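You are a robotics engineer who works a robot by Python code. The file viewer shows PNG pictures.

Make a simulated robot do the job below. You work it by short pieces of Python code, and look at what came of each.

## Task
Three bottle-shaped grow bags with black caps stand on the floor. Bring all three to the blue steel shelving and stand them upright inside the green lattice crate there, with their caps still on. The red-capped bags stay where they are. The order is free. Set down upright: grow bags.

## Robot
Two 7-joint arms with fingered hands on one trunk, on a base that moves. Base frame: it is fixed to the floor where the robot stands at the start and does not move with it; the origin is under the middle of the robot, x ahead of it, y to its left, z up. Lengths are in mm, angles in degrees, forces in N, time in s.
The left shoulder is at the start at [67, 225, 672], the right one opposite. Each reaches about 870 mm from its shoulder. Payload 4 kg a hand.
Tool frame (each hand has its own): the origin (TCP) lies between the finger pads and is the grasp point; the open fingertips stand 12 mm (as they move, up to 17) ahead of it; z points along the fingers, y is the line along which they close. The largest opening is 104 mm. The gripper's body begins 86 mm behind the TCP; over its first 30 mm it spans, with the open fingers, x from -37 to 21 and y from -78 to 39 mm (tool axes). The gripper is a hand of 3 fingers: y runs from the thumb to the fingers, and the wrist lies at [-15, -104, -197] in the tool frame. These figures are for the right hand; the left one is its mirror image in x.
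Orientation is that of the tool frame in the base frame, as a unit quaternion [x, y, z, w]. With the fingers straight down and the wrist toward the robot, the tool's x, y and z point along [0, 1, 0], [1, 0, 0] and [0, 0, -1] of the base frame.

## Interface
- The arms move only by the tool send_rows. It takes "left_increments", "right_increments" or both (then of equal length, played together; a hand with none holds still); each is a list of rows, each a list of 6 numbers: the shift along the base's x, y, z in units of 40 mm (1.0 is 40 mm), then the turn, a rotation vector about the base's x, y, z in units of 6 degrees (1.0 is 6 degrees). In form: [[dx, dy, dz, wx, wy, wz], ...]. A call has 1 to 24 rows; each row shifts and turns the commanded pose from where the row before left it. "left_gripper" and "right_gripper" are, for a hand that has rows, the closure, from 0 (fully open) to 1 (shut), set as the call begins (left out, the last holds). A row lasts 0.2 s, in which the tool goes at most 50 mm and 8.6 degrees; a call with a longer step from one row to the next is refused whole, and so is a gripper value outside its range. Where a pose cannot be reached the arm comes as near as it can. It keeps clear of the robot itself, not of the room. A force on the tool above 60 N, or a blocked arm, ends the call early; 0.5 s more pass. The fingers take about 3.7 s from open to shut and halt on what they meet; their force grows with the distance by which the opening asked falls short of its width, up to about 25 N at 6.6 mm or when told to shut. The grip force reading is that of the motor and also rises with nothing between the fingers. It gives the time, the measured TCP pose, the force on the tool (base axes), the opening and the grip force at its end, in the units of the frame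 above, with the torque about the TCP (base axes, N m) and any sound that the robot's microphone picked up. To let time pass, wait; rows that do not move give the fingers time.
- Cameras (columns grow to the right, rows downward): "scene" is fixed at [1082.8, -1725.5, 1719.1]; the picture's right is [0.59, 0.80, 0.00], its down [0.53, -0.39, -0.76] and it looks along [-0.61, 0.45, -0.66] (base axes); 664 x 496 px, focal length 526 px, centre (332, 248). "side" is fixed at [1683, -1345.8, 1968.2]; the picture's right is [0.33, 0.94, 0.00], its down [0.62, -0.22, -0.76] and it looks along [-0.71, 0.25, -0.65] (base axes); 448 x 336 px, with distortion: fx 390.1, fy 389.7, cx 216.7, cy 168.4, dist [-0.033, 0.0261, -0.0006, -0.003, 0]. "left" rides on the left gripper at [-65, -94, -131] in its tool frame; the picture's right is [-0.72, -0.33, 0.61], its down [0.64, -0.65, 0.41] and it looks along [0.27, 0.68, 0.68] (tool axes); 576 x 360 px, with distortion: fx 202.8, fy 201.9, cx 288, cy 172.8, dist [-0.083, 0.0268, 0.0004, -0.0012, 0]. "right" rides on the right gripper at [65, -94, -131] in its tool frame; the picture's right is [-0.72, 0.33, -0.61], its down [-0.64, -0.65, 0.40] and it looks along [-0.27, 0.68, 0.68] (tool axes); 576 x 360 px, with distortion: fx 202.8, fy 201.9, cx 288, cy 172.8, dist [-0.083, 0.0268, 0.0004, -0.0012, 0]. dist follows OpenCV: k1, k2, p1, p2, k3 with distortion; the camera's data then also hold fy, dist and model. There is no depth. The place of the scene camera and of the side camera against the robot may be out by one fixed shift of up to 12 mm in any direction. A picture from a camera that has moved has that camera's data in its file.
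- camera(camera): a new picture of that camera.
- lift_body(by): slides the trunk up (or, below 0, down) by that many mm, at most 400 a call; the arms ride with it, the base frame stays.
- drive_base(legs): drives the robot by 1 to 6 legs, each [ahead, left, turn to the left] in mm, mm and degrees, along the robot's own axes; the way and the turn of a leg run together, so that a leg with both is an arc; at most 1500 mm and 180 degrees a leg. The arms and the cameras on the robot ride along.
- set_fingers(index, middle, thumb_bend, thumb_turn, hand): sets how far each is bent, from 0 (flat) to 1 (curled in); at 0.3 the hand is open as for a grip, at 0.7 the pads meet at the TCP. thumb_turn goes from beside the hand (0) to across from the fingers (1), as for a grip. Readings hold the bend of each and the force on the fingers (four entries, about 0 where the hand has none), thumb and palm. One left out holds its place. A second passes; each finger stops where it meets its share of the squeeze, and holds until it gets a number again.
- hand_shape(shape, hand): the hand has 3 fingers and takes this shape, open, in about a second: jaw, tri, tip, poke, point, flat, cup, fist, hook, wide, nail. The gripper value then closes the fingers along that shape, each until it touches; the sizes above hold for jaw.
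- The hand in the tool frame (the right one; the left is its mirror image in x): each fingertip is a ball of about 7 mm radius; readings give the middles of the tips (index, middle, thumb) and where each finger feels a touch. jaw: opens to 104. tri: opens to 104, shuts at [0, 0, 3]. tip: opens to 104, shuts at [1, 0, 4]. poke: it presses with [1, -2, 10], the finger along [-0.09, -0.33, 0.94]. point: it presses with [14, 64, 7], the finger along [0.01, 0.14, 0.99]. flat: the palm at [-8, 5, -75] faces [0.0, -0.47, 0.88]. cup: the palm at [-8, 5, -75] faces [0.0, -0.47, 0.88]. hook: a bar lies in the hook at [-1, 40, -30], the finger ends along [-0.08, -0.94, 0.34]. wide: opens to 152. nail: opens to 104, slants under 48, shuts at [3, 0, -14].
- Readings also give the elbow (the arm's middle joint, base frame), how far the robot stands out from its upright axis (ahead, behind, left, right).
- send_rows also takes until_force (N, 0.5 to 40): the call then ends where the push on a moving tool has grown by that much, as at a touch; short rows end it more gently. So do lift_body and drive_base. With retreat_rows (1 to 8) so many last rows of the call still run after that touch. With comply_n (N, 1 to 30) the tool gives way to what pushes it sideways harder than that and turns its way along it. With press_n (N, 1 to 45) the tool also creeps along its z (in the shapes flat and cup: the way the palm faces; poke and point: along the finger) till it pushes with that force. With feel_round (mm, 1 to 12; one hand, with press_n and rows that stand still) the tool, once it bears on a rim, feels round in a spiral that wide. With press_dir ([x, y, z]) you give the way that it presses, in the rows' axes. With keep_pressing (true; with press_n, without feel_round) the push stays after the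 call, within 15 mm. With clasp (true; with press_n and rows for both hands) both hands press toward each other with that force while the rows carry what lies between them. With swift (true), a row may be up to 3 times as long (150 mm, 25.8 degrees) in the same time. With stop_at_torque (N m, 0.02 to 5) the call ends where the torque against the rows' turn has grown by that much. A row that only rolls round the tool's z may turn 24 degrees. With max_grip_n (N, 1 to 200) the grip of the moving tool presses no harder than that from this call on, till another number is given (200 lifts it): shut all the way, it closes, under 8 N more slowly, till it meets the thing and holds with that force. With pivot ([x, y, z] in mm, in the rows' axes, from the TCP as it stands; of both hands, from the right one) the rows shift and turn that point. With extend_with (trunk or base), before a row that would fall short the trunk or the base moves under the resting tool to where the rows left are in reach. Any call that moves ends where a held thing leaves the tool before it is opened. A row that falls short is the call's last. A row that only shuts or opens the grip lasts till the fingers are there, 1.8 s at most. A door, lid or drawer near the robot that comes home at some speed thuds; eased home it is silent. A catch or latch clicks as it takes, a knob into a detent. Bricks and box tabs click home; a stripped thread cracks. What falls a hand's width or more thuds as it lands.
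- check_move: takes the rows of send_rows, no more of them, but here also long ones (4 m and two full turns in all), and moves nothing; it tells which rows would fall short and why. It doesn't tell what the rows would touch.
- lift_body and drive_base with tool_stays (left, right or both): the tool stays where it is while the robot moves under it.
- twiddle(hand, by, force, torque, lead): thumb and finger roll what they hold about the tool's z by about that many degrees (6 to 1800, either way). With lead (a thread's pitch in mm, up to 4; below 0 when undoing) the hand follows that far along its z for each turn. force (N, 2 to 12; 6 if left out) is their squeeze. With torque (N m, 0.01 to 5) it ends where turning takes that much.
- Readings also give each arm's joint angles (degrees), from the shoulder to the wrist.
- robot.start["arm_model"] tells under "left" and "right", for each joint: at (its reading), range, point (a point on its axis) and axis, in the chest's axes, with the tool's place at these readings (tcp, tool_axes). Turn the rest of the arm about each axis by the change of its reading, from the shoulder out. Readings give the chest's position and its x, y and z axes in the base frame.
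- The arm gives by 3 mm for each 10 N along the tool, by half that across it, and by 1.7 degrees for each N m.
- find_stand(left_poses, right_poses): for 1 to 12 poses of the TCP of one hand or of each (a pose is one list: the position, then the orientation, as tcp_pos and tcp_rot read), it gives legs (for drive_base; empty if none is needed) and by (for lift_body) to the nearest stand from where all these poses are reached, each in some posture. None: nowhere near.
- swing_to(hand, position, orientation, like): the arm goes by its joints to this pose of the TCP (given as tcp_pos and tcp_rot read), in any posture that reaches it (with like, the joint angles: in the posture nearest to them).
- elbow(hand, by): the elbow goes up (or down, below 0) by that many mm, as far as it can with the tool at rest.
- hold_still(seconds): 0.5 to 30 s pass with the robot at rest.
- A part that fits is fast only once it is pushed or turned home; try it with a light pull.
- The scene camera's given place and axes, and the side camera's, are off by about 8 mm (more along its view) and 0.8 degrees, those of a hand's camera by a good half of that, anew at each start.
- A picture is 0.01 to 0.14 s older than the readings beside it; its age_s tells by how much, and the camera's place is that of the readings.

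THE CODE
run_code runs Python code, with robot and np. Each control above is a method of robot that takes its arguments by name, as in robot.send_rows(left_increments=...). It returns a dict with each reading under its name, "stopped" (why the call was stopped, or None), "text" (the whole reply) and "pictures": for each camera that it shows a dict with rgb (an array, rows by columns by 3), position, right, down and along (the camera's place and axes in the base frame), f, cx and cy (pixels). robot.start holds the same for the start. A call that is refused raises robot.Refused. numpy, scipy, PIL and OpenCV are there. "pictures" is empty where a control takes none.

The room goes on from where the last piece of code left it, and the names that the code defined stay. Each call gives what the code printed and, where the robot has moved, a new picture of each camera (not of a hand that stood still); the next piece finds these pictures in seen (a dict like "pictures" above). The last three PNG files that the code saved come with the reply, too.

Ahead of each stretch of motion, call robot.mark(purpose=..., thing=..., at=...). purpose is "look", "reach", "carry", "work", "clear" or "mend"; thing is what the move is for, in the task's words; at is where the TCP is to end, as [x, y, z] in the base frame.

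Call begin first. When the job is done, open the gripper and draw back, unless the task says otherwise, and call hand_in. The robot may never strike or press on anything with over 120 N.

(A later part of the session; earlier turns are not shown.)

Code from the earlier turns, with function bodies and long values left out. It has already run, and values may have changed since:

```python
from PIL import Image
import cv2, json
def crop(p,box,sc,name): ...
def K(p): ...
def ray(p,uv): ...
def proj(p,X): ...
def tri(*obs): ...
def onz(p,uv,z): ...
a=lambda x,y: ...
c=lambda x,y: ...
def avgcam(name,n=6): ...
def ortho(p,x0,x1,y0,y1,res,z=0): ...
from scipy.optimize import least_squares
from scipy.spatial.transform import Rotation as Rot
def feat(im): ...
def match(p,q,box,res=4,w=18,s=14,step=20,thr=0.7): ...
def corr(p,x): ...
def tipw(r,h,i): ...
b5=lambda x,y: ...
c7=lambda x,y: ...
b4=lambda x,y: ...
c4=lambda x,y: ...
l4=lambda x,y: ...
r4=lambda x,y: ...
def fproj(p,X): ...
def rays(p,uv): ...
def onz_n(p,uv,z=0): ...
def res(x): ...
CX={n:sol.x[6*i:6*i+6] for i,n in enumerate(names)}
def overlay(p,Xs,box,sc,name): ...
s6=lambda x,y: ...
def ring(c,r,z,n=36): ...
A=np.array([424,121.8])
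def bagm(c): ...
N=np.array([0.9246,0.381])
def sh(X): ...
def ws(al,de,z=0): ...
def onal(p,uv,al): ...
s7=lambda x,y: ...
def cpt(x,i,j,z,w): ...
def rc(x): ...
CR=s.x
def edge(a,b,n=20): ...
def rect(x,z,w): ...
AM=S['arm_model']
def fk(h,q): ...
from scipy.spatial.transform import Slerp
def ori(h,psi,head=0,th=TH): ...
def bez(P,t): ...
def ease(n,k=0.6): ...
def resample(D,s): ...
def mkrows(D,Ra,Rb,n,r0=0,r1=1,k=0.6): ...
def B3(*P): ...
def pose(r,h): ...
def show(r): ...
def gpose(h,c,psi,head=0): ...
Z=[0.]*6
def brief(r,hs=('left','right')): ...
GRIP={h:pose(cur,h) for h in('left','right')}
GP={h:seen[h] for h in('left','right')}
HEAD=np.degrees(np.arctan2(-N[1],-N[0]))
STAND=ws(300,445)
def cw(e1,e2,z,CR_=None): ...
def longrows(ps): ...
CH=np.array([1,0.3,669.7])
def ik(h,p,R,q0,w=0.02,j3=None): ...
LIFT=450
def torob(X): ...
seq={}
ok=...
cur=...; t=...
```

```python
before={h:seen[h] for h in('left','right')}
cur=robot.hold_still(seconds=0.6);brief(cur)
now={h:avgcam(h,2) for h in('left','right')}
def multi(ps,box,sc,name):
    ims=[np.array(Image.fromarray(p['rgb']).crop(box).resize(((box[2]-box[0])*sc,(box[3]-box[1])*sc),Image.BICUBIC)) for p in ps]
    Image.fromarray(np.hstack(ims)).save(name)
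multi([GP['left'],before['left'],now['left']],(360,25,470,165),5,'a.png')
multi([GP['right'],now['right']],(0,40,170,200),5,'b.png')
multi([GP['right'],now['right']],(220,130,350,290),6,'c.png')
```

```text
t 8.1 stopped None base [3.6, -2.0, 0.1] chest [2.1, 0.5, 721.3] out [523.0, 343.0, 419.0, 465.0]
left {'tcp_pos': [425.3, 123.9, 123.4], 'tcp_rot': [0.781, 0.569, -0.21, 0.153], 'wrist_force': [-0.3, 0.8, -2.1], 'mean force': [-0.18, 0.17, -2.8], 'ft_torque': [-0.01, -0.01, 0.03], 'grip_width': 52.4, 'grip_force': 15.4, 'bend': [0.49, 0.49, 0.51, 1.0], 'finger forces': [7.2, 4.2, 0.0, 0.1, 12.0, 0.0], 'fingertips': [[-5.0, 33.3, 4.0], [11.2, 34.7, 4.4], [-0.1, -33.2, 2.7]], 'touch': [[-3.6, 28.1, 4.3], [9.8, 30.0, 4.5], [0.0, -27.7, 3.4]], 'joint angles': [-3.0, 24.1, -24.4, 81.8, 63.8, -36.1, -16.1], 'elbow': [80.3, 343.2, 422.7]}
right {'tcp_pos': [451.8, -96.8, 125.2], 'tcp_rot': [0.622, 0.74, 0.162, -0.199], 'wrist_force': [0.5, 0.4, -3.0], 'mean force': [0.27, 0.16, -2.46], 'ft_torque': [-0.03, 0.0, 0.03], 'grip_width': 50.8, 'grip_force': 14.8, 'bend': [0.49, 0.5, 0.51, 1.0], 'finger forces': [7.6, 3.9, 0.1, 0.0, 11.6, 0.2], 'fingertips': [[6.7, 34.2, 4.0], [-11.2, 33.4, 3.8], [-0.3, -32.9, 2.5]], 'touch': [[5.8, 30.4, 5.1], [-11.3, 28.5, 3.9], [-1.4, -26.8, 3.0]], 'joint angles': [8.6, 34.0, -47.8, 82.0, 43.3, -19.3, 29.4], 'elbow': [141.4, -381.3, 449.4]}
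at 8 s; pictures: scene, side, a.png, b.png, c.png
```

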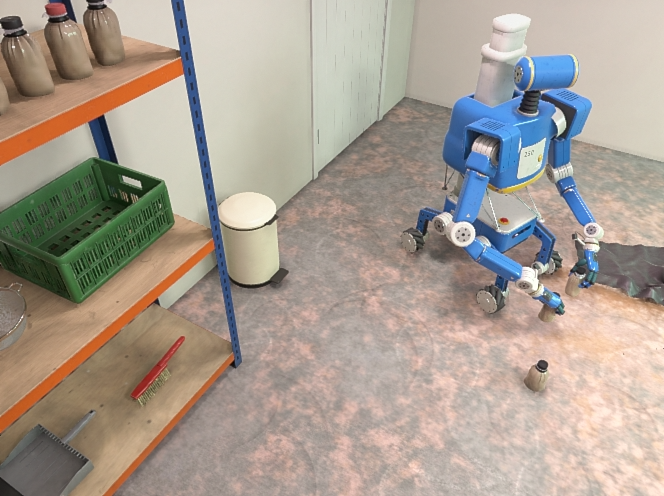

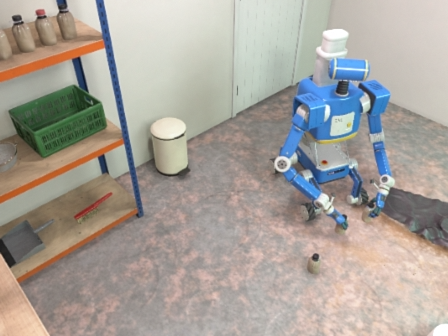

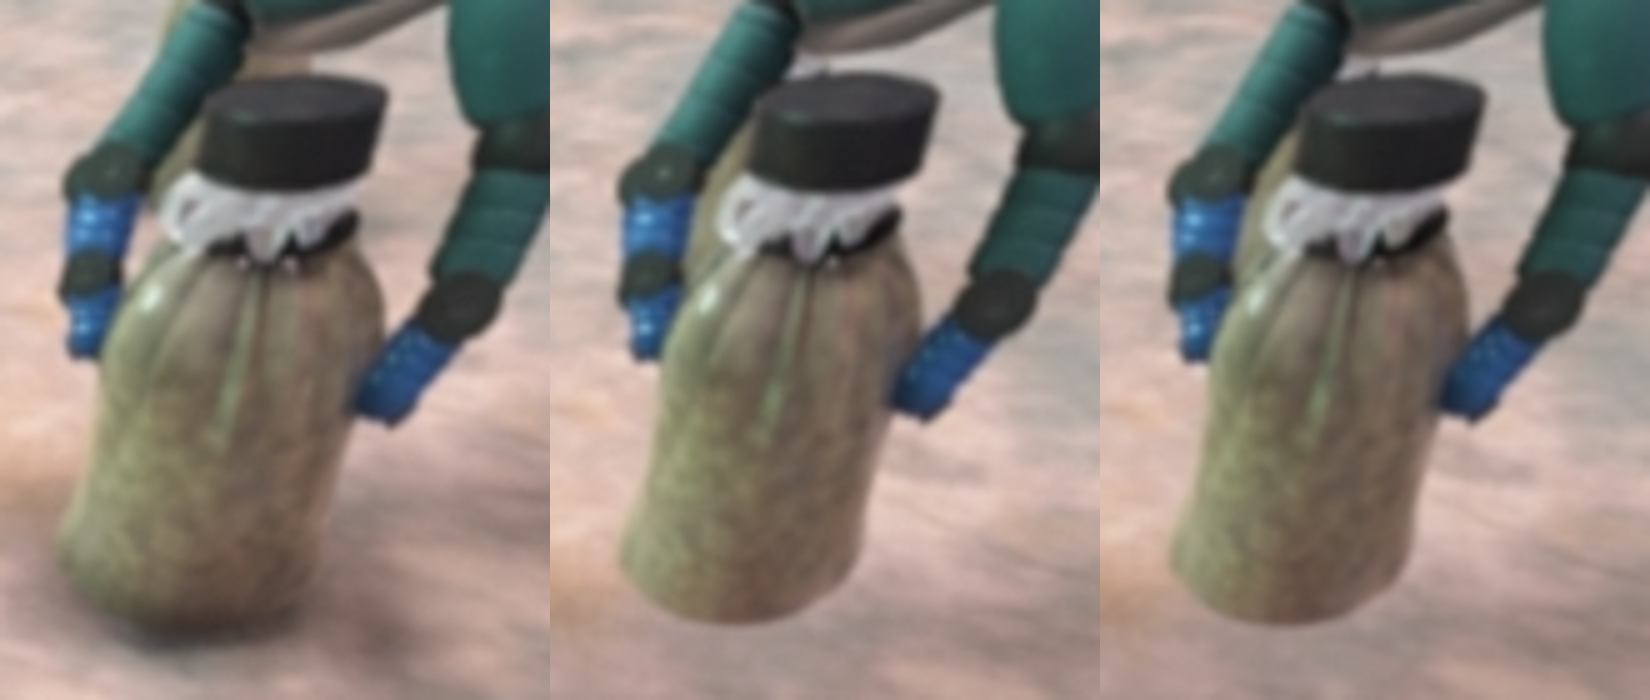

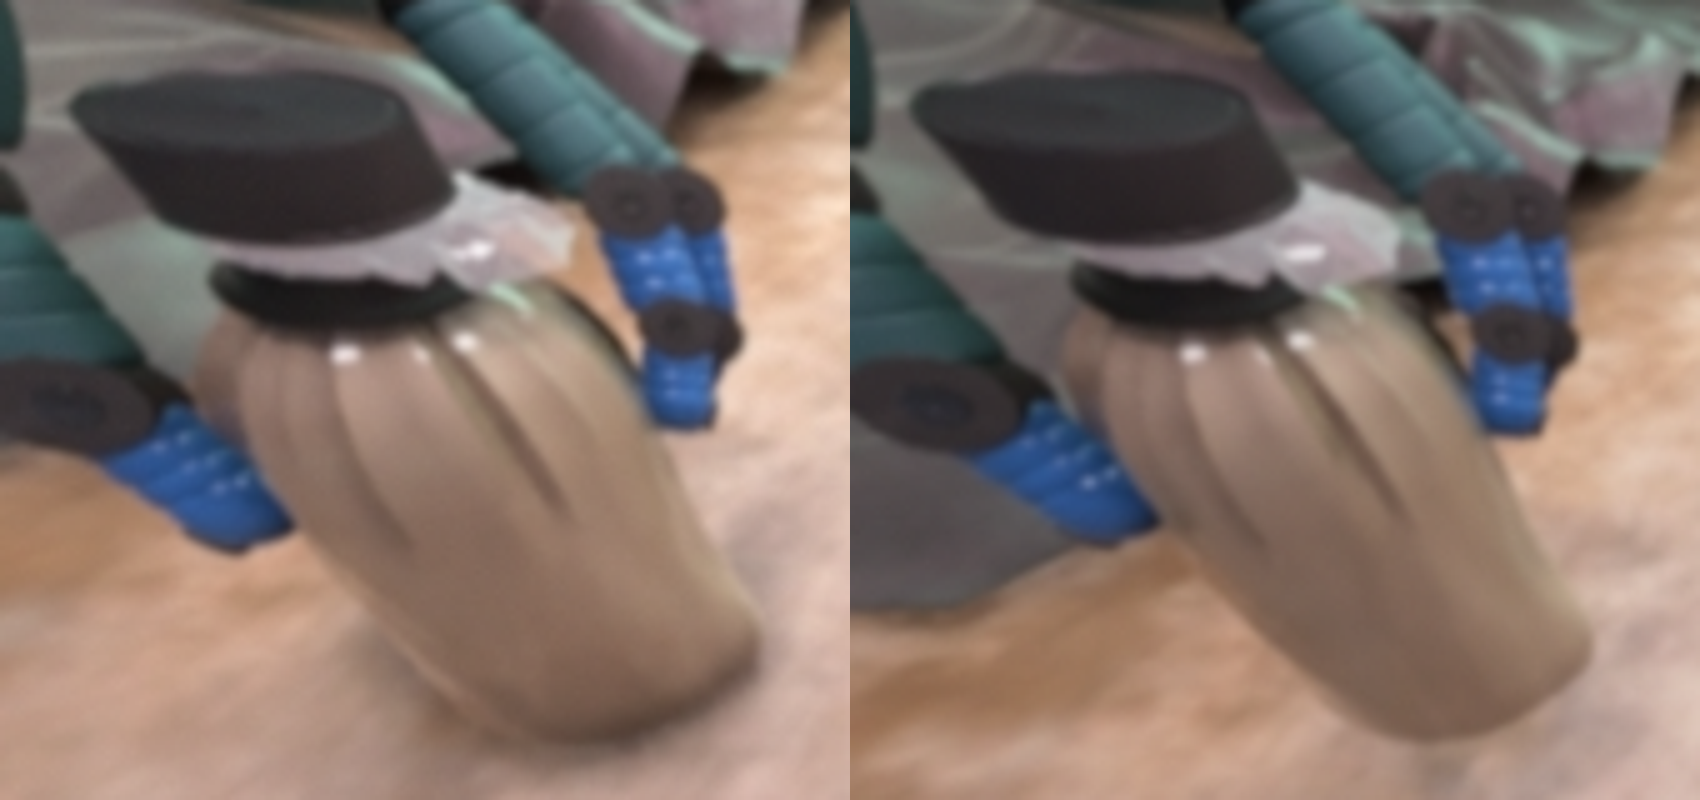

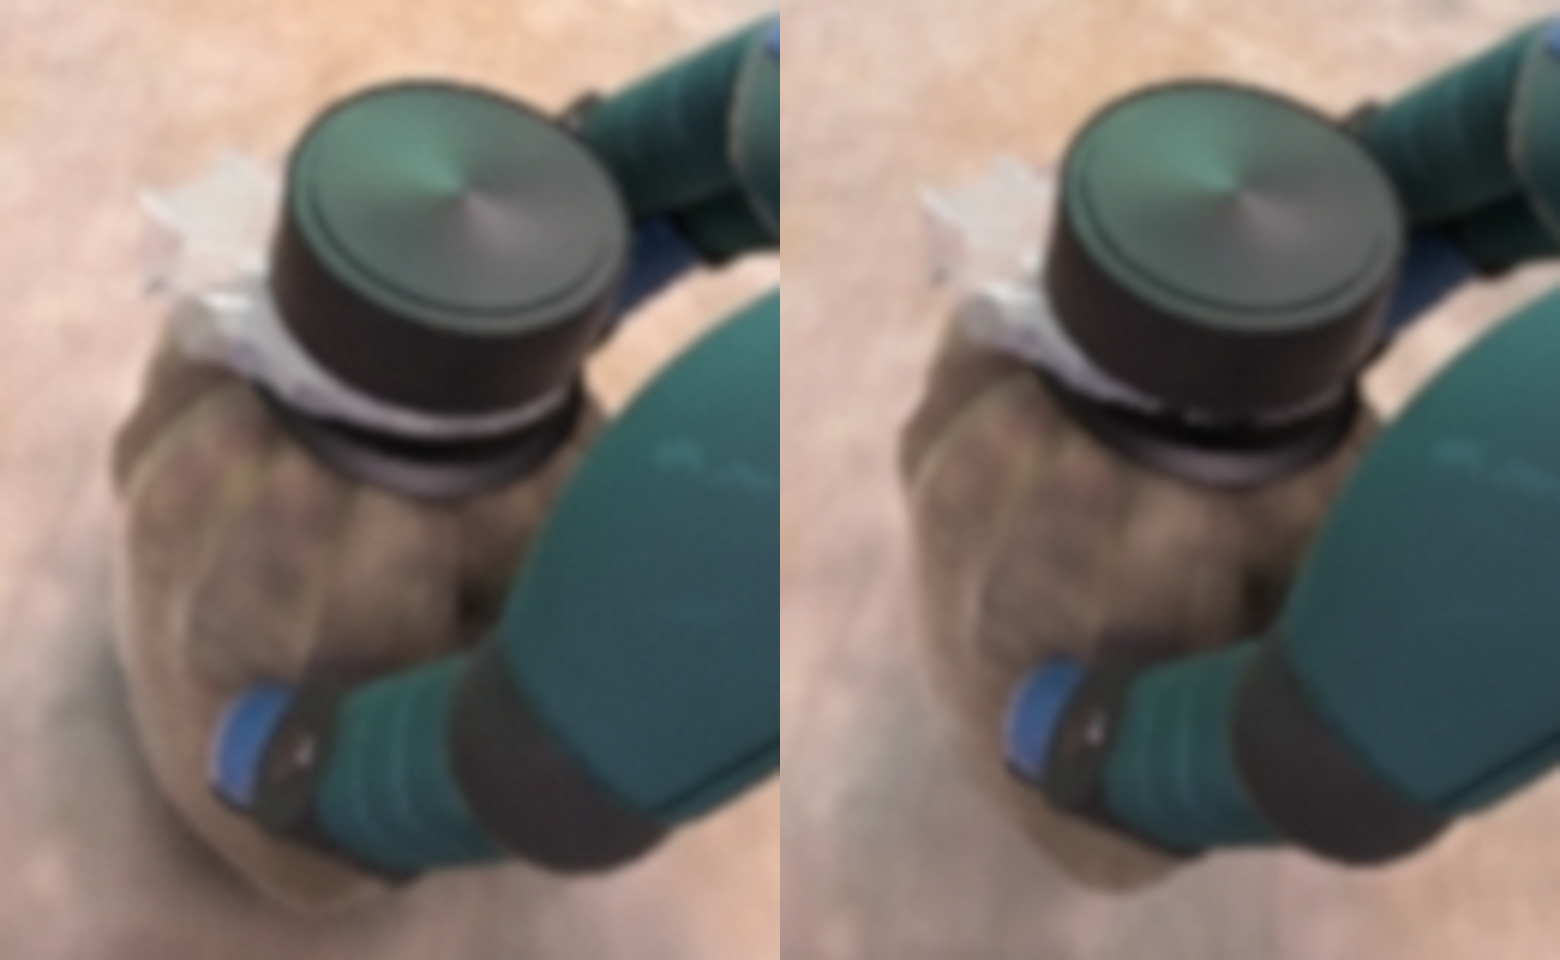

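```python
cur=robot.lift_body(by=400);brief(cur)
ok=cur['stopped'] is None and all(46<cur[h+'_grip_width']<63 for h in('left','right'))
if ok:
    pL,rL=pose(cur,'left');pR,rR=pose(cur,'right')
    rowsL=mkrows(B3(pL,[470,70,850]),rL,ori('left',58),14)
    rowsR=mkrows(B3(pR,[470,-170,850]),rR,ori('right',48),14)
    t=robot.check_move(left_increments=rowsL,right_increments=rowsR)['text'];print(t)
    assert 'every row is in reach' in t
    cur=robot.send_rows(left_increments=rowsL,right_increments=rowsR,max_grip_n=12);brief(cur)
```

```text
t 9.7 stopped the held thing left the tool; the commanded pose is now the measured one base [3.6, -2.0, 0.1] chest [3.1, 0.5, 768.9] out [523.0, 343.0, 421.0, 467.0]
left {'tcp_pos': [426.0, 123.0, 178.4], 'tcp_rot': [0.782, 0.568, -0.208, 0.154], 'wrist_force': [0.2, 0.2, -0.4], 'ft_torque': [0.01, 0.01, 0.01], 'grip_width': 22.1, 'grip_force': 15.3, 'bend': [0.7, 0.64, 0.65, 1.0], 'finger forces': [0.0, 0.0, 0.0, 0.0, 0.0, 0.0], 'fingertips': [[-5.1, 10.3, 0.7], [11.1, 16.3, 2.4], [-2.0, -3.4, -1.8]], 'joint angles': [-3.2, 24.5, -24.3, 83.1, 62.9, -36.6, -14.7], 'elbow': [81.9, 347.0, 472.5]}
right {'tcp_pos': [450.4, -96.0, 177.7], 'tcp_rot': [0.622, 0.74, 0.162, -0.199], 'wrist_force': [-0.5, -0.6, -2.9], 'ft_torque': [0.01, -0.02, -0.04], 'grip_width': 50.8, 'grip_force': 15.0, 'bend': [0.49, 0.5, 0.51, 1.0], 'finger forces': [7.6, 4.1, 0.0, 0.0, 11.8, 0.0], 'fingertips': [[4.6, 35.0, 3.5], [-11.2, 33.4, 3.8], [-0.3, -32.9, 2.5]], 'touch': [[6.1, 29.7, 4.2], [-11.0, 27.9, 4.3], [-0.2, -26.9, 2.5]], 'joint angles': [8.4, 34.3, -47.5, 83.1, 42.6, -20.0, 30.3], 'elbow': [137.8, -385.4, 496.5]}
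at 10 s; pictures: scene, right, left, side
```

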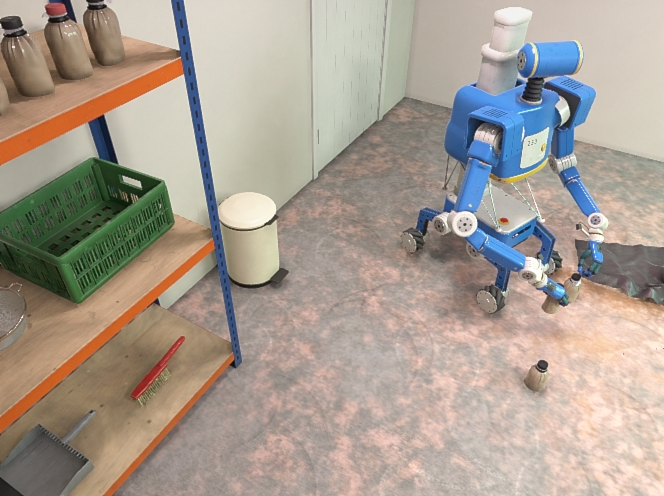

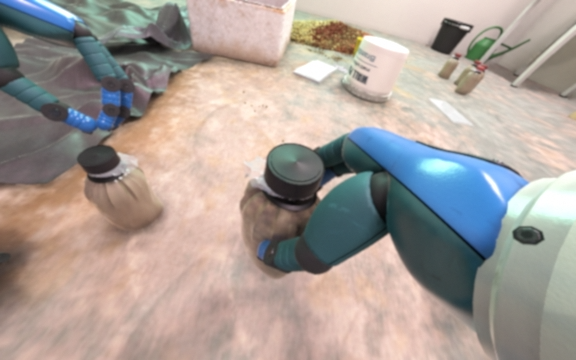

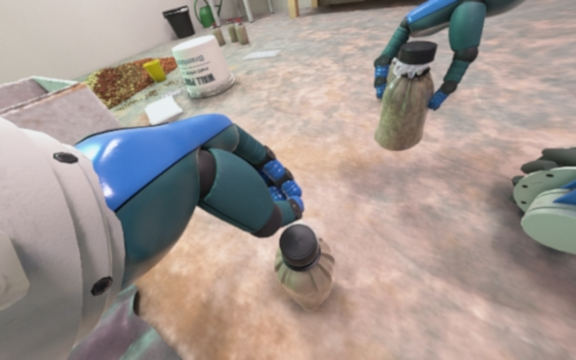

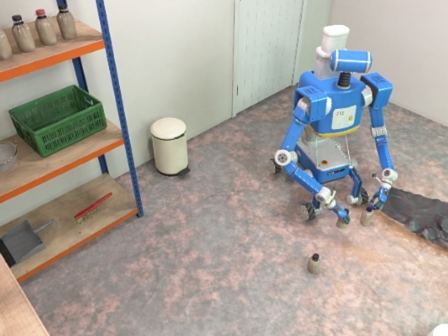

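```python
print(cur['text'])
n2={h:avgcam(h,3) for h in('left','right')}
multi([now['left'],n2['left']],(360,25,470,165),5,'a.png')
G={h:corr(n2[h],CX[h]*0.6) for h in n2}
overlay(G['left'],ring(A,18,135)+ring(A,34,5),(230,180,370,330),6,'b.png')
overlay(G['right'],ring(A,18,135)+ring(A,34,5),(40,90,200,250),6,'c.png')
```

```text
t: 9.7
left_tcp_pos: [426.0, 123.0, 178.4]
left_tcp_rot: [0.782, 0.568, -0.208, 0.154]
left_wrist_force: [0.2, 0.2, -0.4]
left_ft_torque: [0.01, 0.01, 0.01]
left_grip_width: 22.1
left_grip_force: 15.3
left_shape: jaw
left_bend: [0.7, 0.64, 0.65, 1.0]
left_finger forces: [0.0, 0.0, 0.0, 0.0, 0.0, 0.0]
left_fingertips: [[-5.1, 10.3, 0.7], [11.1, 16.3, 2.4], [-2.0, -3.4, -1.8]]
left_joint angles: [-3.2, 24.5, -24.3, 83.1, 62.9, -36.6, -14.7]
left_elbow: [81.9, 347.0, 472.5]
right_tcp_pos: [450.4, -96.0, 177.7]
right_tcp_rot: [0.622, 0.74, 0.162, -0.199]
right_wrist_force: [-0.5, -0.6, -2.9]
right_ft_torque: [0.01, -0.02, -0.04]
right_grip_width: 50.8
right_grip_force: 15.0
right_shape: jaw
right_bend: [0.49, 0.5, 0.51, 1.0]
right_finger forces: [7.6, 4.1, 0.0, 0.0, 11.8, 0.0]
right_fingertips: [[4.6, 35.0, 3.5], [-11.2, 33.4, 3.8], [-0.3, -32.9, 2.5]]
right_touch: [[6.1, 29.7, 4.2], [-11.0, 27.9, 4.3], [-0.2, -26.9, 2.5]]
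right_joint angles: [8.4, 34.3, -47.5, 83.1, 42.6, -20.0, 30.3]
right_elbow: [137.8, -385.4, 496.5]
trunk travel left (down, up): [-186.0, 754.0]
robot x, y, heading: [3.6, -2.0, 0.1]
stands out: [523.0, 343.0, 421.0, 467.0]
chest position: [3.1, 0.5, 768.9]
chest axes: [[1.0, 0.0, -0.0018], [0.0, 1.0, 0.0002], [0.0018, -0.0002, 1.0]]
stopped: the held thing left the tool; the commanded pose is now the measured one
at 10 s; pictures: a.png, b.png, c.png
```

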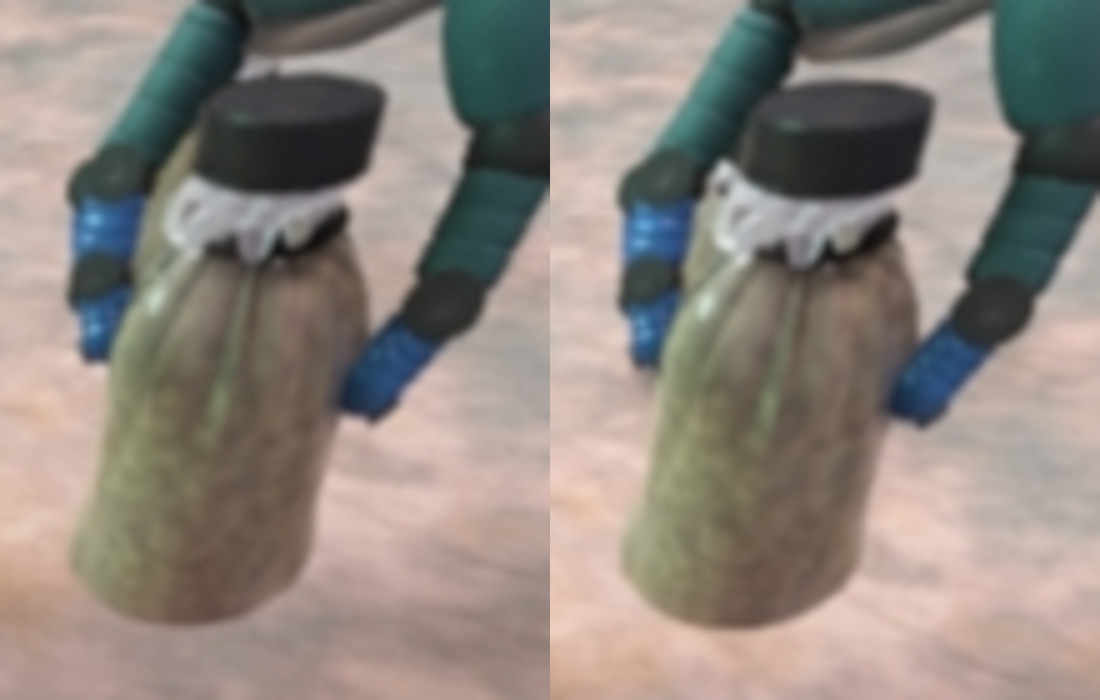

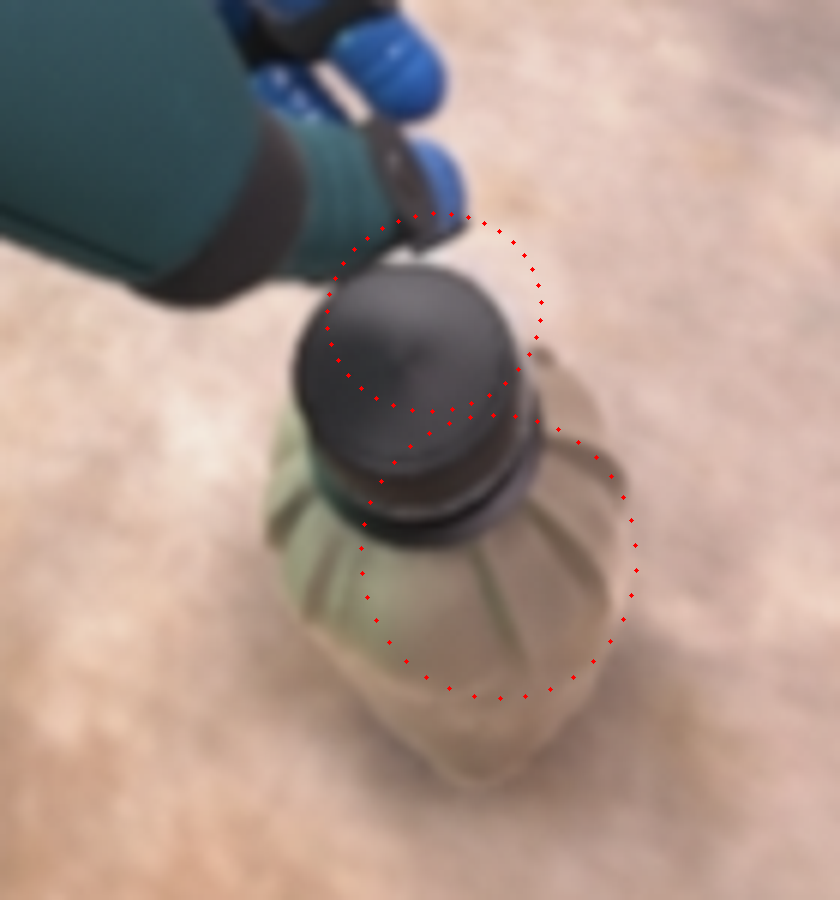

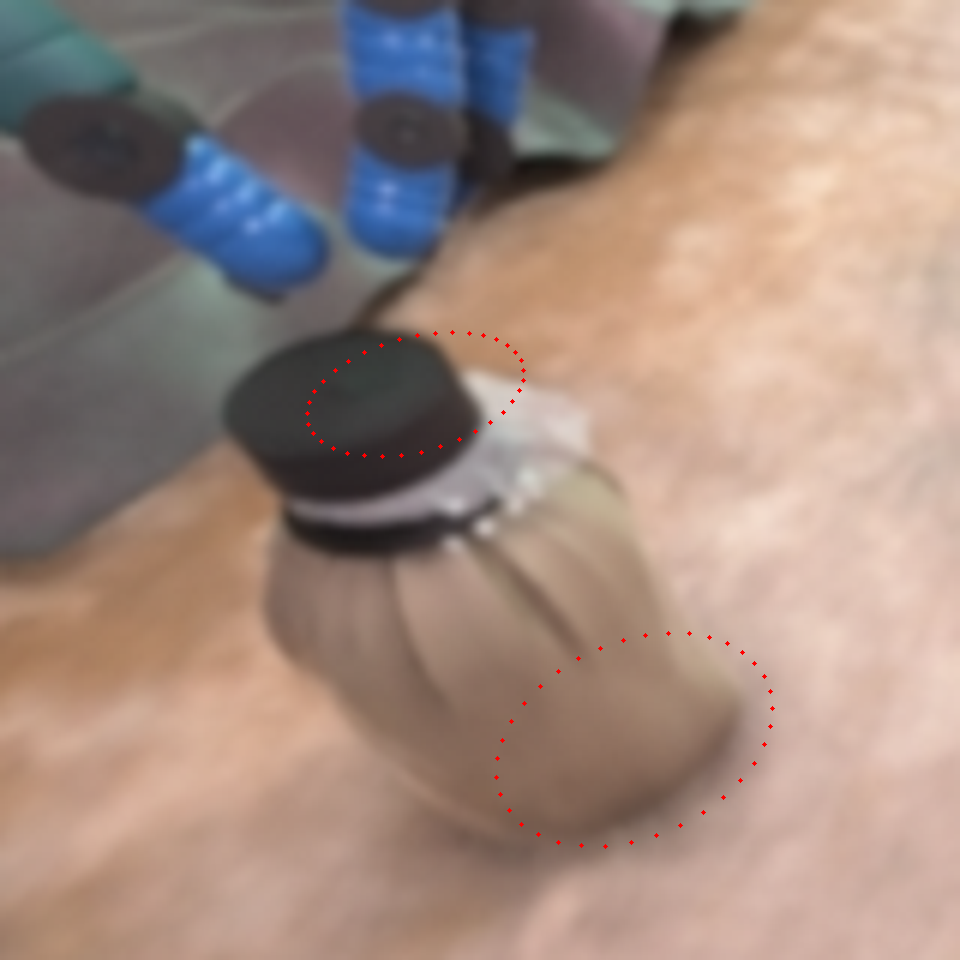

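```python
def shift(p,q,box,s=6):
    x0,y0,x1,y1=box
    a_=cv2.cvtColor(p['rgb'],cv2.COLOR_RGB2GRAY).astype(np.float32)[y0:y1,x0:x1];b_=cv2.cvtColor(q['rgb'],cv2.COLOR_RGB2GRAY).astype(np.float32)[y0-s:y1+s,x0-s:x1+s]
    r=cv2.matchTemplate(b_,a_,cv2.TM_CCOEFF_NORMED);_,m,_,(u,v)=cv2.minMaxLoc(r)
    if u in(0,2*s) or v in(0,2*s): return 'far',m
    du=0.5*(r[v,u-1]-r[v,u+1])/(r[v,u-1]-2*m+r[v,u+1]);dv=0.5*(r[v-1,u]-r[v+1,u])/(r[v-1,u]-2*m+r[v+1,u])
    return round(float(u+du-s),2),round(float(v+dv-s),2),round(m,2)
bR=(262,140,326,200);bL=(246,128,310,190)
print('R',[shift(GP['right'],q['right'],bR) for q in (before,now,n2)])
print('L',[shift(GP['left'],q['left'],bL) for q in (before,now)])
A2=tri((G['left'],(230+405/6-.5,180+368/6-.5)),(G['right'],(40+335/6-.5,90+392/6-.5)));print(A2)
A2=A2[0][:2]
print(onz(G['left'],(230+405/6-.5,180+368/6-.5),135),onz(G['right'],(40+335/6-.5,90+392/6-.5),135))
overlay(G['left'],ring(A2,18,135)+ring(A2,34,80)+ring(A2,34,5),(230,180,370,330),6,'b.png')
overlay(G['right'],ring(A2,18,135)+ring(A2,34,80)+ring(A2,34,5),(40,90,200,250),6,'c.png')
multi([GP['left'],before['left'],now['left']],(230,120,350,290),5,'a.png')
```

```text
R [(-0.5, 0.77, 0.96), (-0.49, 0.04, 0.95), (-0.46, -0.08, 0.94)]
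L [(-0.45, 0.46, 0.97), (-0.54, 0.4, 0.97)]
(array([416.1, 132.2, 136.4]), [1.9, 1.9])
[418.8 132.1 135. ] [414.6 132.9 135. ]
at 10 s; pictures: b.png, c.png, a.png
```

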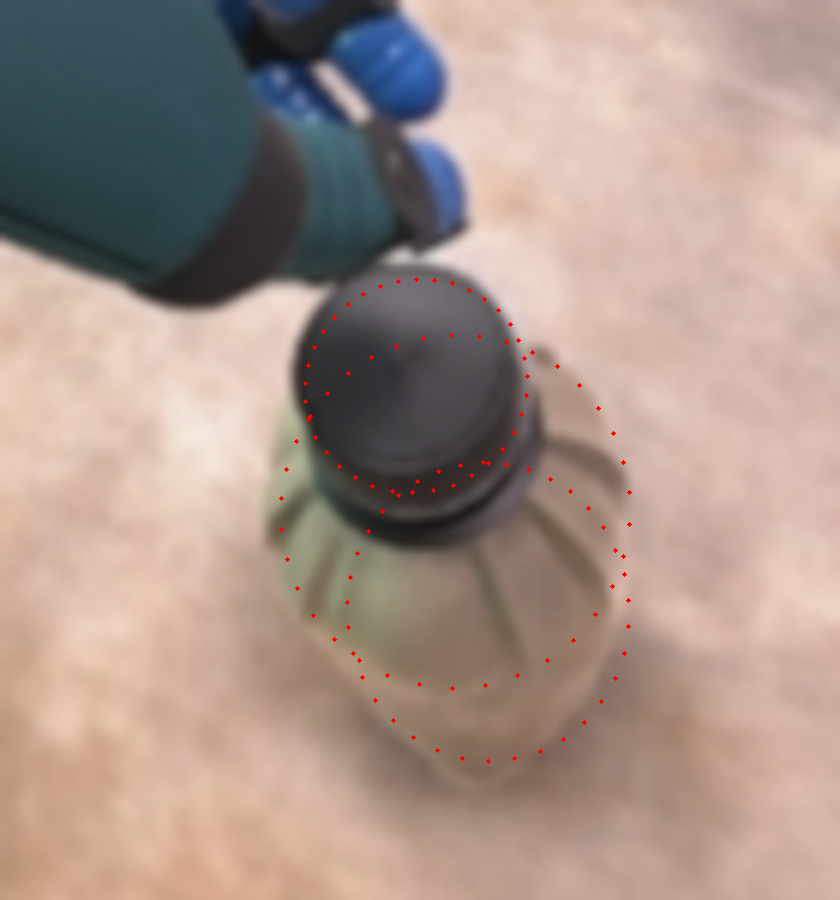

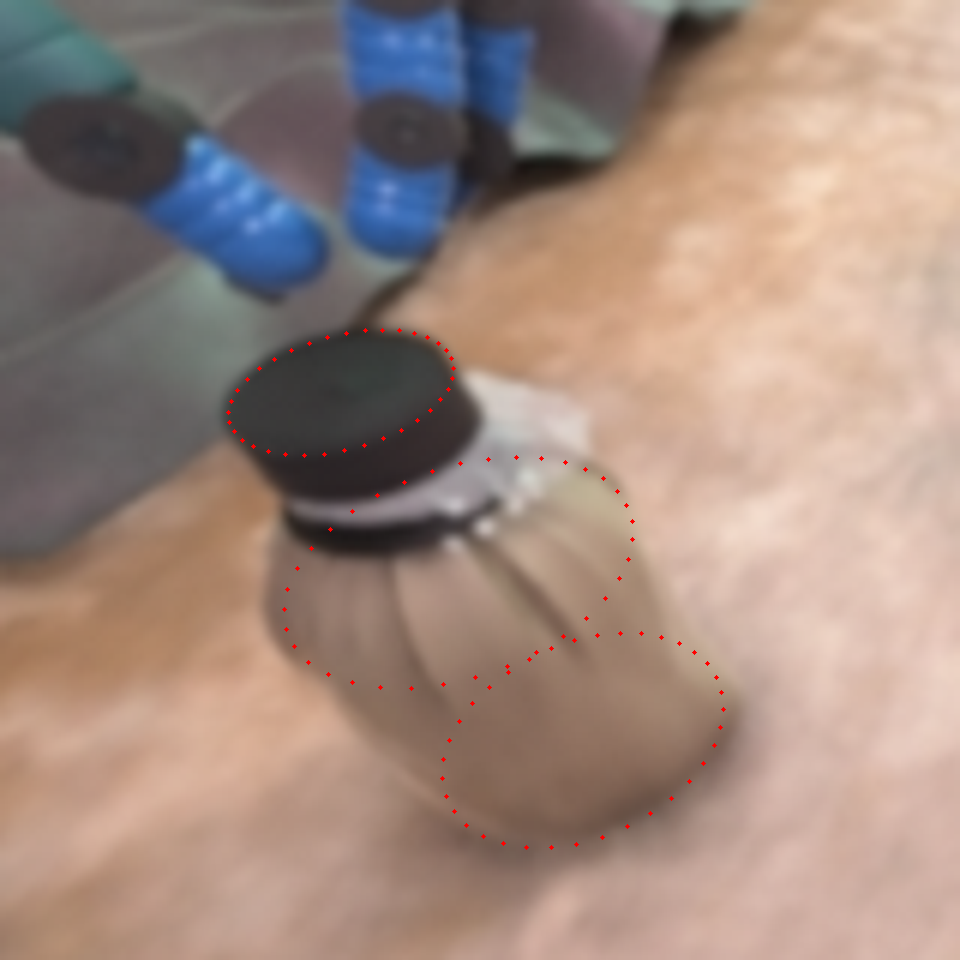

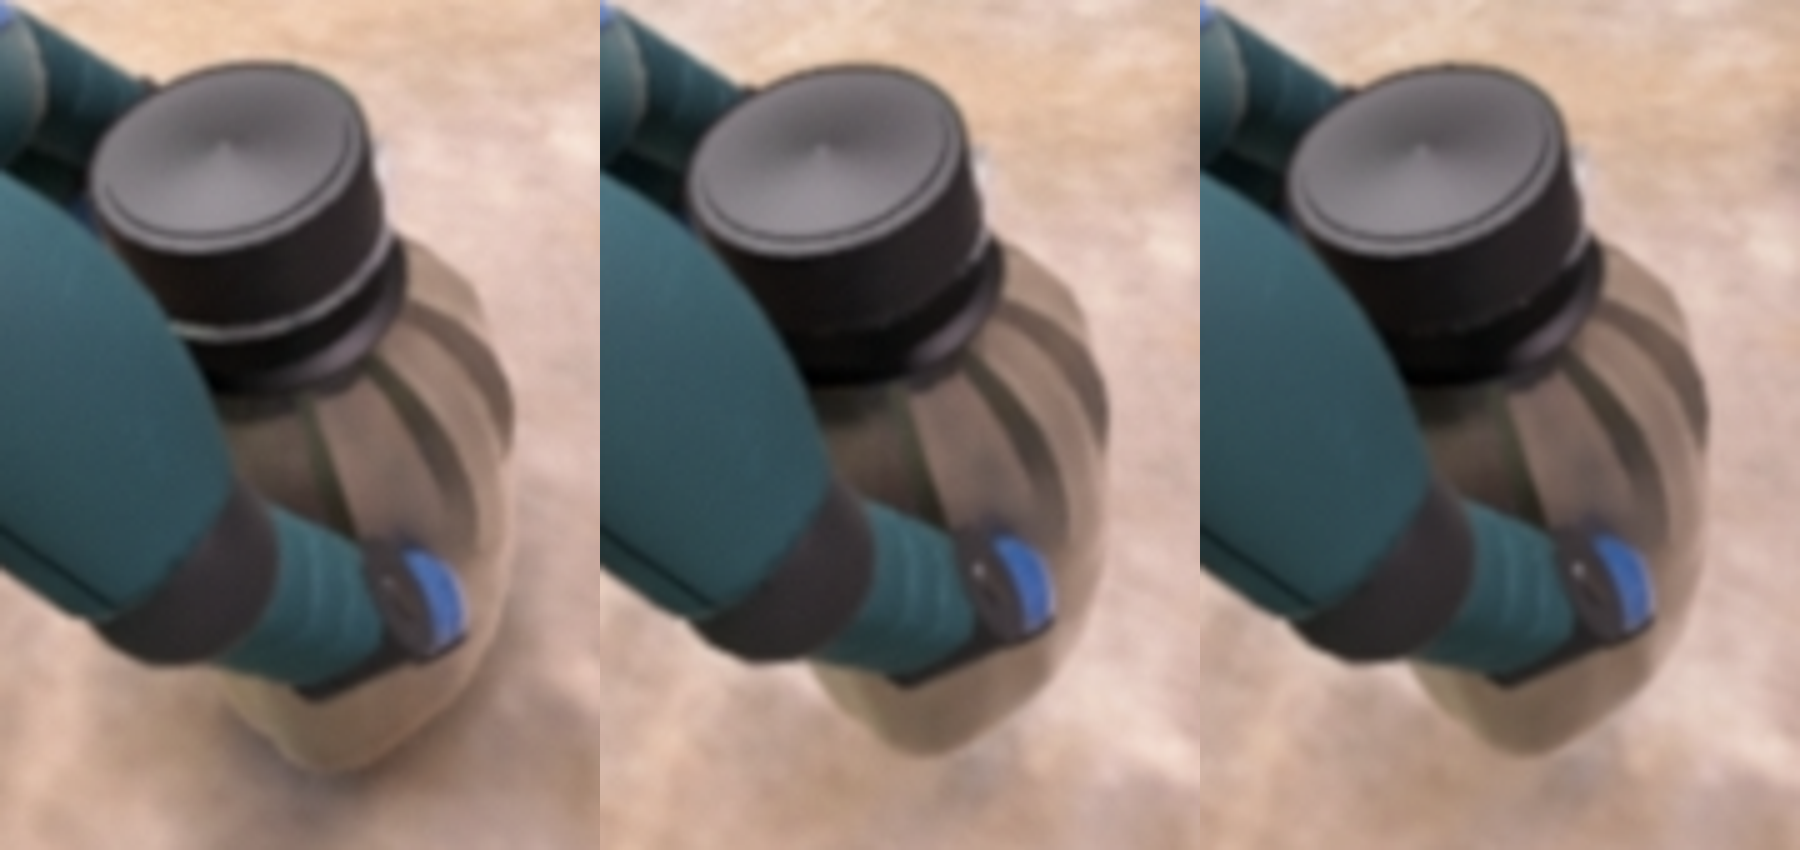

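```python
def gpose(h,c,psi,head=0,hg=61):
    R=ori(h,psi,head);return np.array([c[0],c[1],hg])-R.apply([(-1 if h=='right' else 1),0,4]),R
A2=np.array([417.3,131.8])
gL,RL=gpose('left',A2,108)
pL,rL=pose(cur,'left')
rowsL=mkrows(B3(pL,gL+[0,5,80],gL),rL,RL,10,k=0.8)
t=robot.check_move(left_increments=rowsL)['text'];print(t,gL)
assert 'every row is in reach' in t
robot.mark(purpose='mend',thing='black-capped grow bag that slipped from the left hand',at=[float(x) for x in gL])
cur=robot.send_rows(left_increments=[Z],left_gripper=0);brief(cur)
if cur['left_grip_width']>65:
    cur=robot.send_rows(left_increments=rowsL);brief(cur)
G={h:corr(avgcam(h,2),CX[h]*0.6) for h in('left','right')}
overlay(G['left'],ring(A2,18,135)+ring(A2,34,61)+ring(A2,34,5),(200,100,370,330),4,'b.png')
overlay(G['right'],ring(A2,18,135)+ring(A2,34,61)+ring(A2,34,5),(20,70,200,250),5,'c.png')
```

```text
every row is in reach
left fingertips at the last pose, as now bent (base frame): [[424.0, 124.0, 64.0], [429.0, 138.0, 55.0], [410.0, 135.0, 61.0]] [417.65041742 132.87847393  64.96410162]
t 11.7 stopped None base [3.6, -2.0, 0.1] chest [2.0, -0.1, 769.6] out [523.0, 343.0, 421.0, 466.0]
left {'tcp_pos': [425.6, 123.1, 178.3], 'tcp_rot': [0.781, 0.568, -0.209, 0.153], 'wrist_force': [0.1, 0.0, 0.4], 'mean force': [0.1, -0.05, -0.19], 'ft_torque': [0.02, -0.01, 0.0], 'grip_width': 101.2, 'grip_force': 0.0, 'bend': [0.32, 0.3, 0.3, 0.97], 'finger forces': [0.1, 0.0, 0.0, 0.0, 0.1, 0.0], 'fingertips': [[-6.1, 58.0, 3.1], [11.0, 58.9, 4.3], [0.3, -59.5, 1.8]], 'joint angles': [-3.1, 24.4, -24.3, 82.9, 63.0, -36.5, -14.9], 'elbow': [79.7, 344.2, 471.4]}
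right {'tcp_pos': [450.4, -95.8, 178.0], 'tcp_rot': [0.622, 0.74, 0.162, -0.199], 'wrist_force': [-0.4, -0.2, -3.1], 'mean force': [0.27, 0.2, -2.66], 'ft_torque': [0.02, -0.01, 0.02], 'grip_width': 50.8, 'grip_force': 14.6, 'bend': [0.49, 0.5, 0.51, 1.0], 'finger forces': [8.2, 4.0, 0.1, 0.1, 12.2, 0.0], 'fingertips': [[5.9, 33.0, 3.9], [-11.2, 33.4, 3.8], [-0.3, -32.9, 2.5]], 'touch': [[6.2, 28.8, 3.9], [-10.6, 27.7, 4.2], [-0.8, -26.5, 2.5]], 'joint angles': [8.5, 34.3, -47.6, 82.9, 42.7, -19.8, 30.2], 'elbow': [137.2, -384.6, 501.4]}
t 14.0 stopped None base [3.6, -2.0, 0.1] chest [2.1, -0.2, 769.6] out [523.0, 343.0, 354.0, 466.0]
left {'tcp_pos': [416.5, 133.4, 64.7], 'tcp_rot': [0.781, 0.568, -0.209, 0.154], 'wrist_force': [1.3, 0.4, 0.1], 'ft_torque': [0.01, 0.01, 0.02], 'grip_width': 101.2, 'grip_force': 0.0, 'bend': [0.32, 0.3, 0.3, 0.97], 'finger forces': [0.1, 0.0, 0.1, 0.0, 0.0, 0.1], 'fingertips': [[-6.1, 58.0, 3.1], [11.0, 58.9, 4.3], [0.3, -59.5, 1.8]], 'joint angles': [5.4, 13.3, -18.8, 46.4, 90.2, -32.8, -58.3], 'elbow': [129.2, 287.7, 461.3]}
right {'tcp_pos': [450.4, -95.7, 178.0], 'tcp_rot': [0.622, 0.74, 0.162, -0.199], 'wrist_force': [-0.6, -0.2, -3.0], 'ft_torque': [-0.02, 0.01, -0.02], 'grip_width': 50.4, 'grip_force': 15.2, 'bend': [0.5, 0.5, 0.51, 1.0], 'finger forces': [8.3, 3.8, 0.0, 0.0, 12.0, 0.0], 'fingertips': [[5.9, 33.0, 3.9], [-10.7, 32.9, 4.2], [-0.3, -32.9, 2.5]], 'touch': [[5.8, 29.1, 4.0], [-9.9, 28.0, 3.4], [0.3, -26.7, 3.0]], 'joint angles': [8.5, 34.3, -47.6, 82.9, 42.7, -19.8, 30.2], 'elbow': [137.2, -384.6, 501.4]}
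at 14 s; pictures: scene, left, side, b.png, c.png
```

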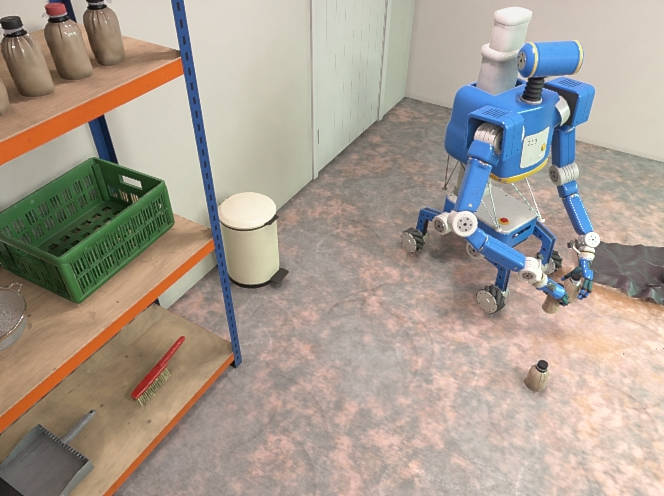

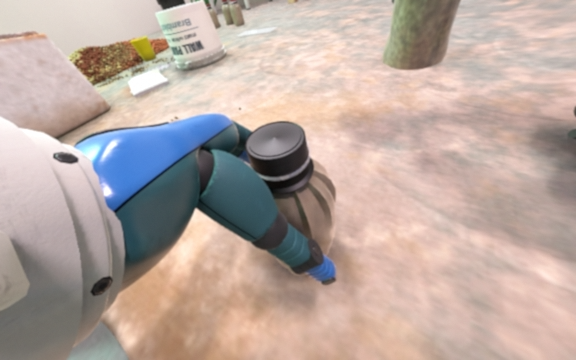

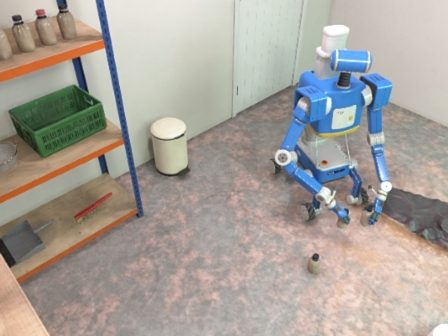

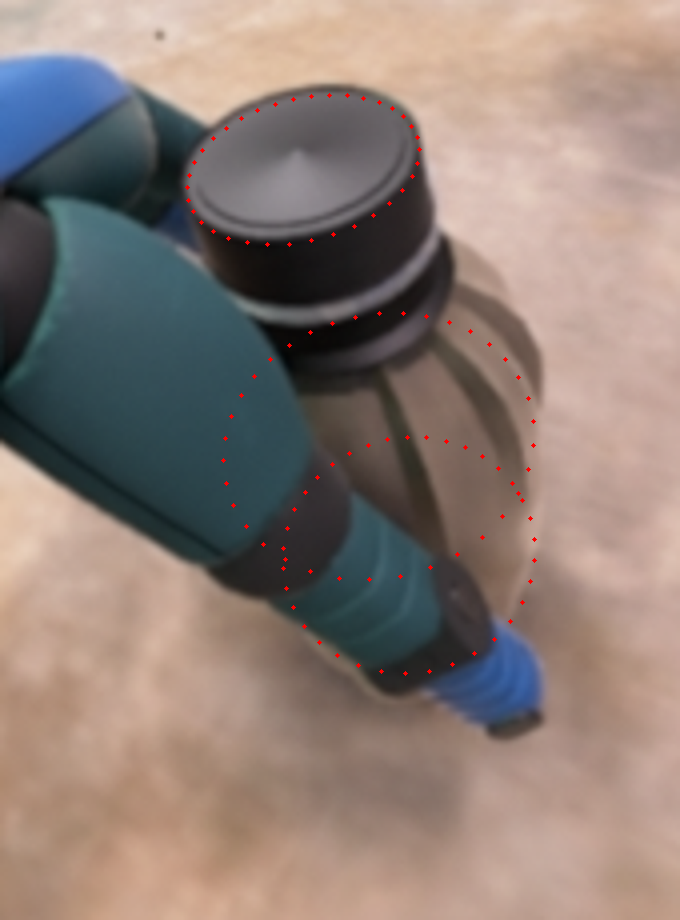

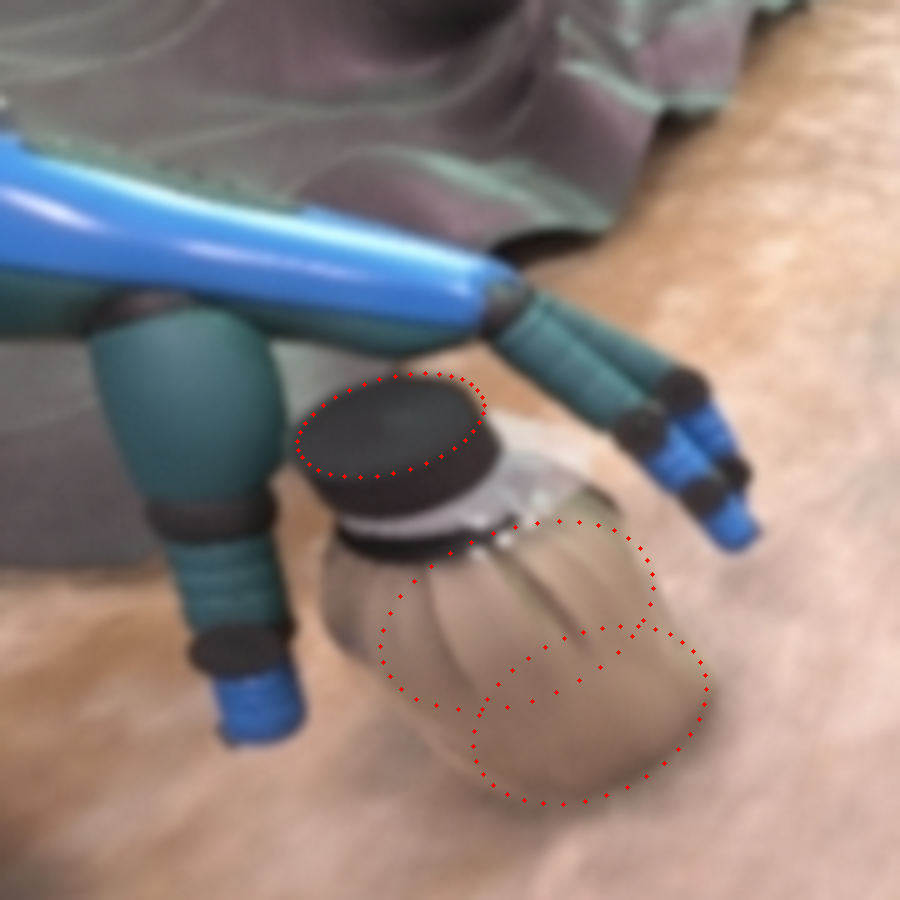

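```python
cur=robot.send_rows(left_increments=[Z]*14,left_gripper=1,max_grip_n=15);brief(cur)
GRIP['left']=pose(cur,'left');GP['left']=robot.camera(camera='left')['pictures']['left']
ff=cur['left_finger forces']
if cur['stopped'] is None and 45<cur['left_grip_width']<62 and ff[0]>2 and ff[1]>2 and ff[4]>9:
    robot.mark(purpose='carry',thing='two black-capped grow bags',at=[470.,-170.,850.])
    cur=robot.lift_body(by=350);brief(cur)
```

```text
t 18.6 stopped None base [3.6, -2.0, 0.1] chest [2.2, -0.2, 769.6] out [523.0, 342.0, 354.0, 466.0]
left {'tcp_pos': [416.4, 133.5, 64.3], 'tcp_rot': [0.782, 0.567, -0.21, 0.153], 'wrist_force': [-0.3, -0.1, 0.1], 'mean force': [-0.06, -0.01, 0.0], 'ft_torque': [0.03, 0.03, -0.01], 'grip_width': 52.1, 'grip_force': 15.3, 'bend': [0.51, 0.51, 0.51, 1.0], 'finger forces': [8.3, 3.9, 0.0, 0.0, 12.6, 0.0], 'fingertips': [[-5.9, 32.7, 4.5], [10.1, 33.4, 2.9], [-0.2, -35.7, 3.3]], 'touch': [[-5.6, 28.1, 3.9], [9.8, 27.9, 3.8], [1.0, -30.2, 2.9]], 'joint angles': [5.4, 13.4, -18.8, 46.4, 90.1, -32.6, -58.1], 'elbow': [129.2, 287.7, 461.3]}
right {'tcp_pos': [450.5, -95.8, 178.0], 'tcp_rot': [0.622, 0.74, 0.162, -0.199], 'wrist_force': [0.1, 0.6, -2.9], 'mean force': [-0.04, 0.03, -2.79], 'ft_torque': [-0.02, 0.02, -0.01], 'grip_width': 50.4, 'grip_force': 15.0, 'bend': [0.5, 0.5, 0.51, 1.0], 'finger forces': [8.2, 3.9, 0.1, 0.0, 12.0, 0.0], 'fingertips': [[5.9, 33.0, 3.9], [-10.7, 32.9, 4.2], [-0.3, -32.9, 2.5]], 'touch': [[5.7, 29.7, 4.1], [-9.6, 28.3, 4.0], [0.1, -26.5, 2.8]], 'joint angles': [8.5, 34.3, -47.6, 82.9, 42.7, -19.8, 30.2], 'elbow': [137.2, -384.6, 501.4]}
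t 23.5 stopped None base [3.6, -2.0, 0.1] chest [2.5, 0.0, 1120.5] out [523.0, 342.0, 354.0, 466.0]
left {'tcp_pos': [417.0, 133.8, 414.9], 'tcp_rot': [0.781, 0.567, -0.211, 0.153], 'wrist_force': [1.1, 0.2, -2.1], 'ft_torque': [0.01, 0.0, 0.03], 'grip_width': 50.4, 'grip_force': 15.6, 'bend': [0.5, 0.5, 0.5, 1.0], 'finger forces': [8.9, 3.9, 0.0, 0.0, 13.0, 0.0], 'fingertips': [[-5.9, 32.7, 4.5], [10.6, 32.8, 4.3], [0.2, -33.7, 3.9]], 'touch': [[-5.0, 28.3, 3.6], [10.1, 27.7, 5.0], [1.3, -28.8, 3.3]], 'joint angles': [5.4, 13.4, -19.0, 46.5, 90.0, -32.6, -57.9], 'elbow': [130.0, 287.4, 810.2]}
right {'tcp_pos': [451.8, -95.0, 526.7], 'tcp_rot': [0.622, 0.74, 0.162, -0.199], 'wrist_force': [-0.8, 0.2, -3.0], 'ft_torque': [-0.01, 0.0, 0.01], 'grip_width': 50.3, 'grip_force': 15.1, 'bend': [0.49, 0.5, 0.52, 1.0], 'finger forces': [8.5, 3.6, 0.0, 0.0, 12.1, 0.0], 'fingertips': [[5.9, 33.0, 3.9], [-12.2, 32.6, 2.9], [0.8, -31.7, 3.0]], 'touch': [[6.3, 29.6, 3.7], [-10.8, 27.7, 4.1], [-0.3, -26.5, 3.1]], 'joint angles': [8.4, 34.2, -47.7, 82.9, 42.5, -19.8, 30.4], 'elbow': [141.4, -386.1, 849.0]}
at 23 s; pictures: scene, right, left, side
```

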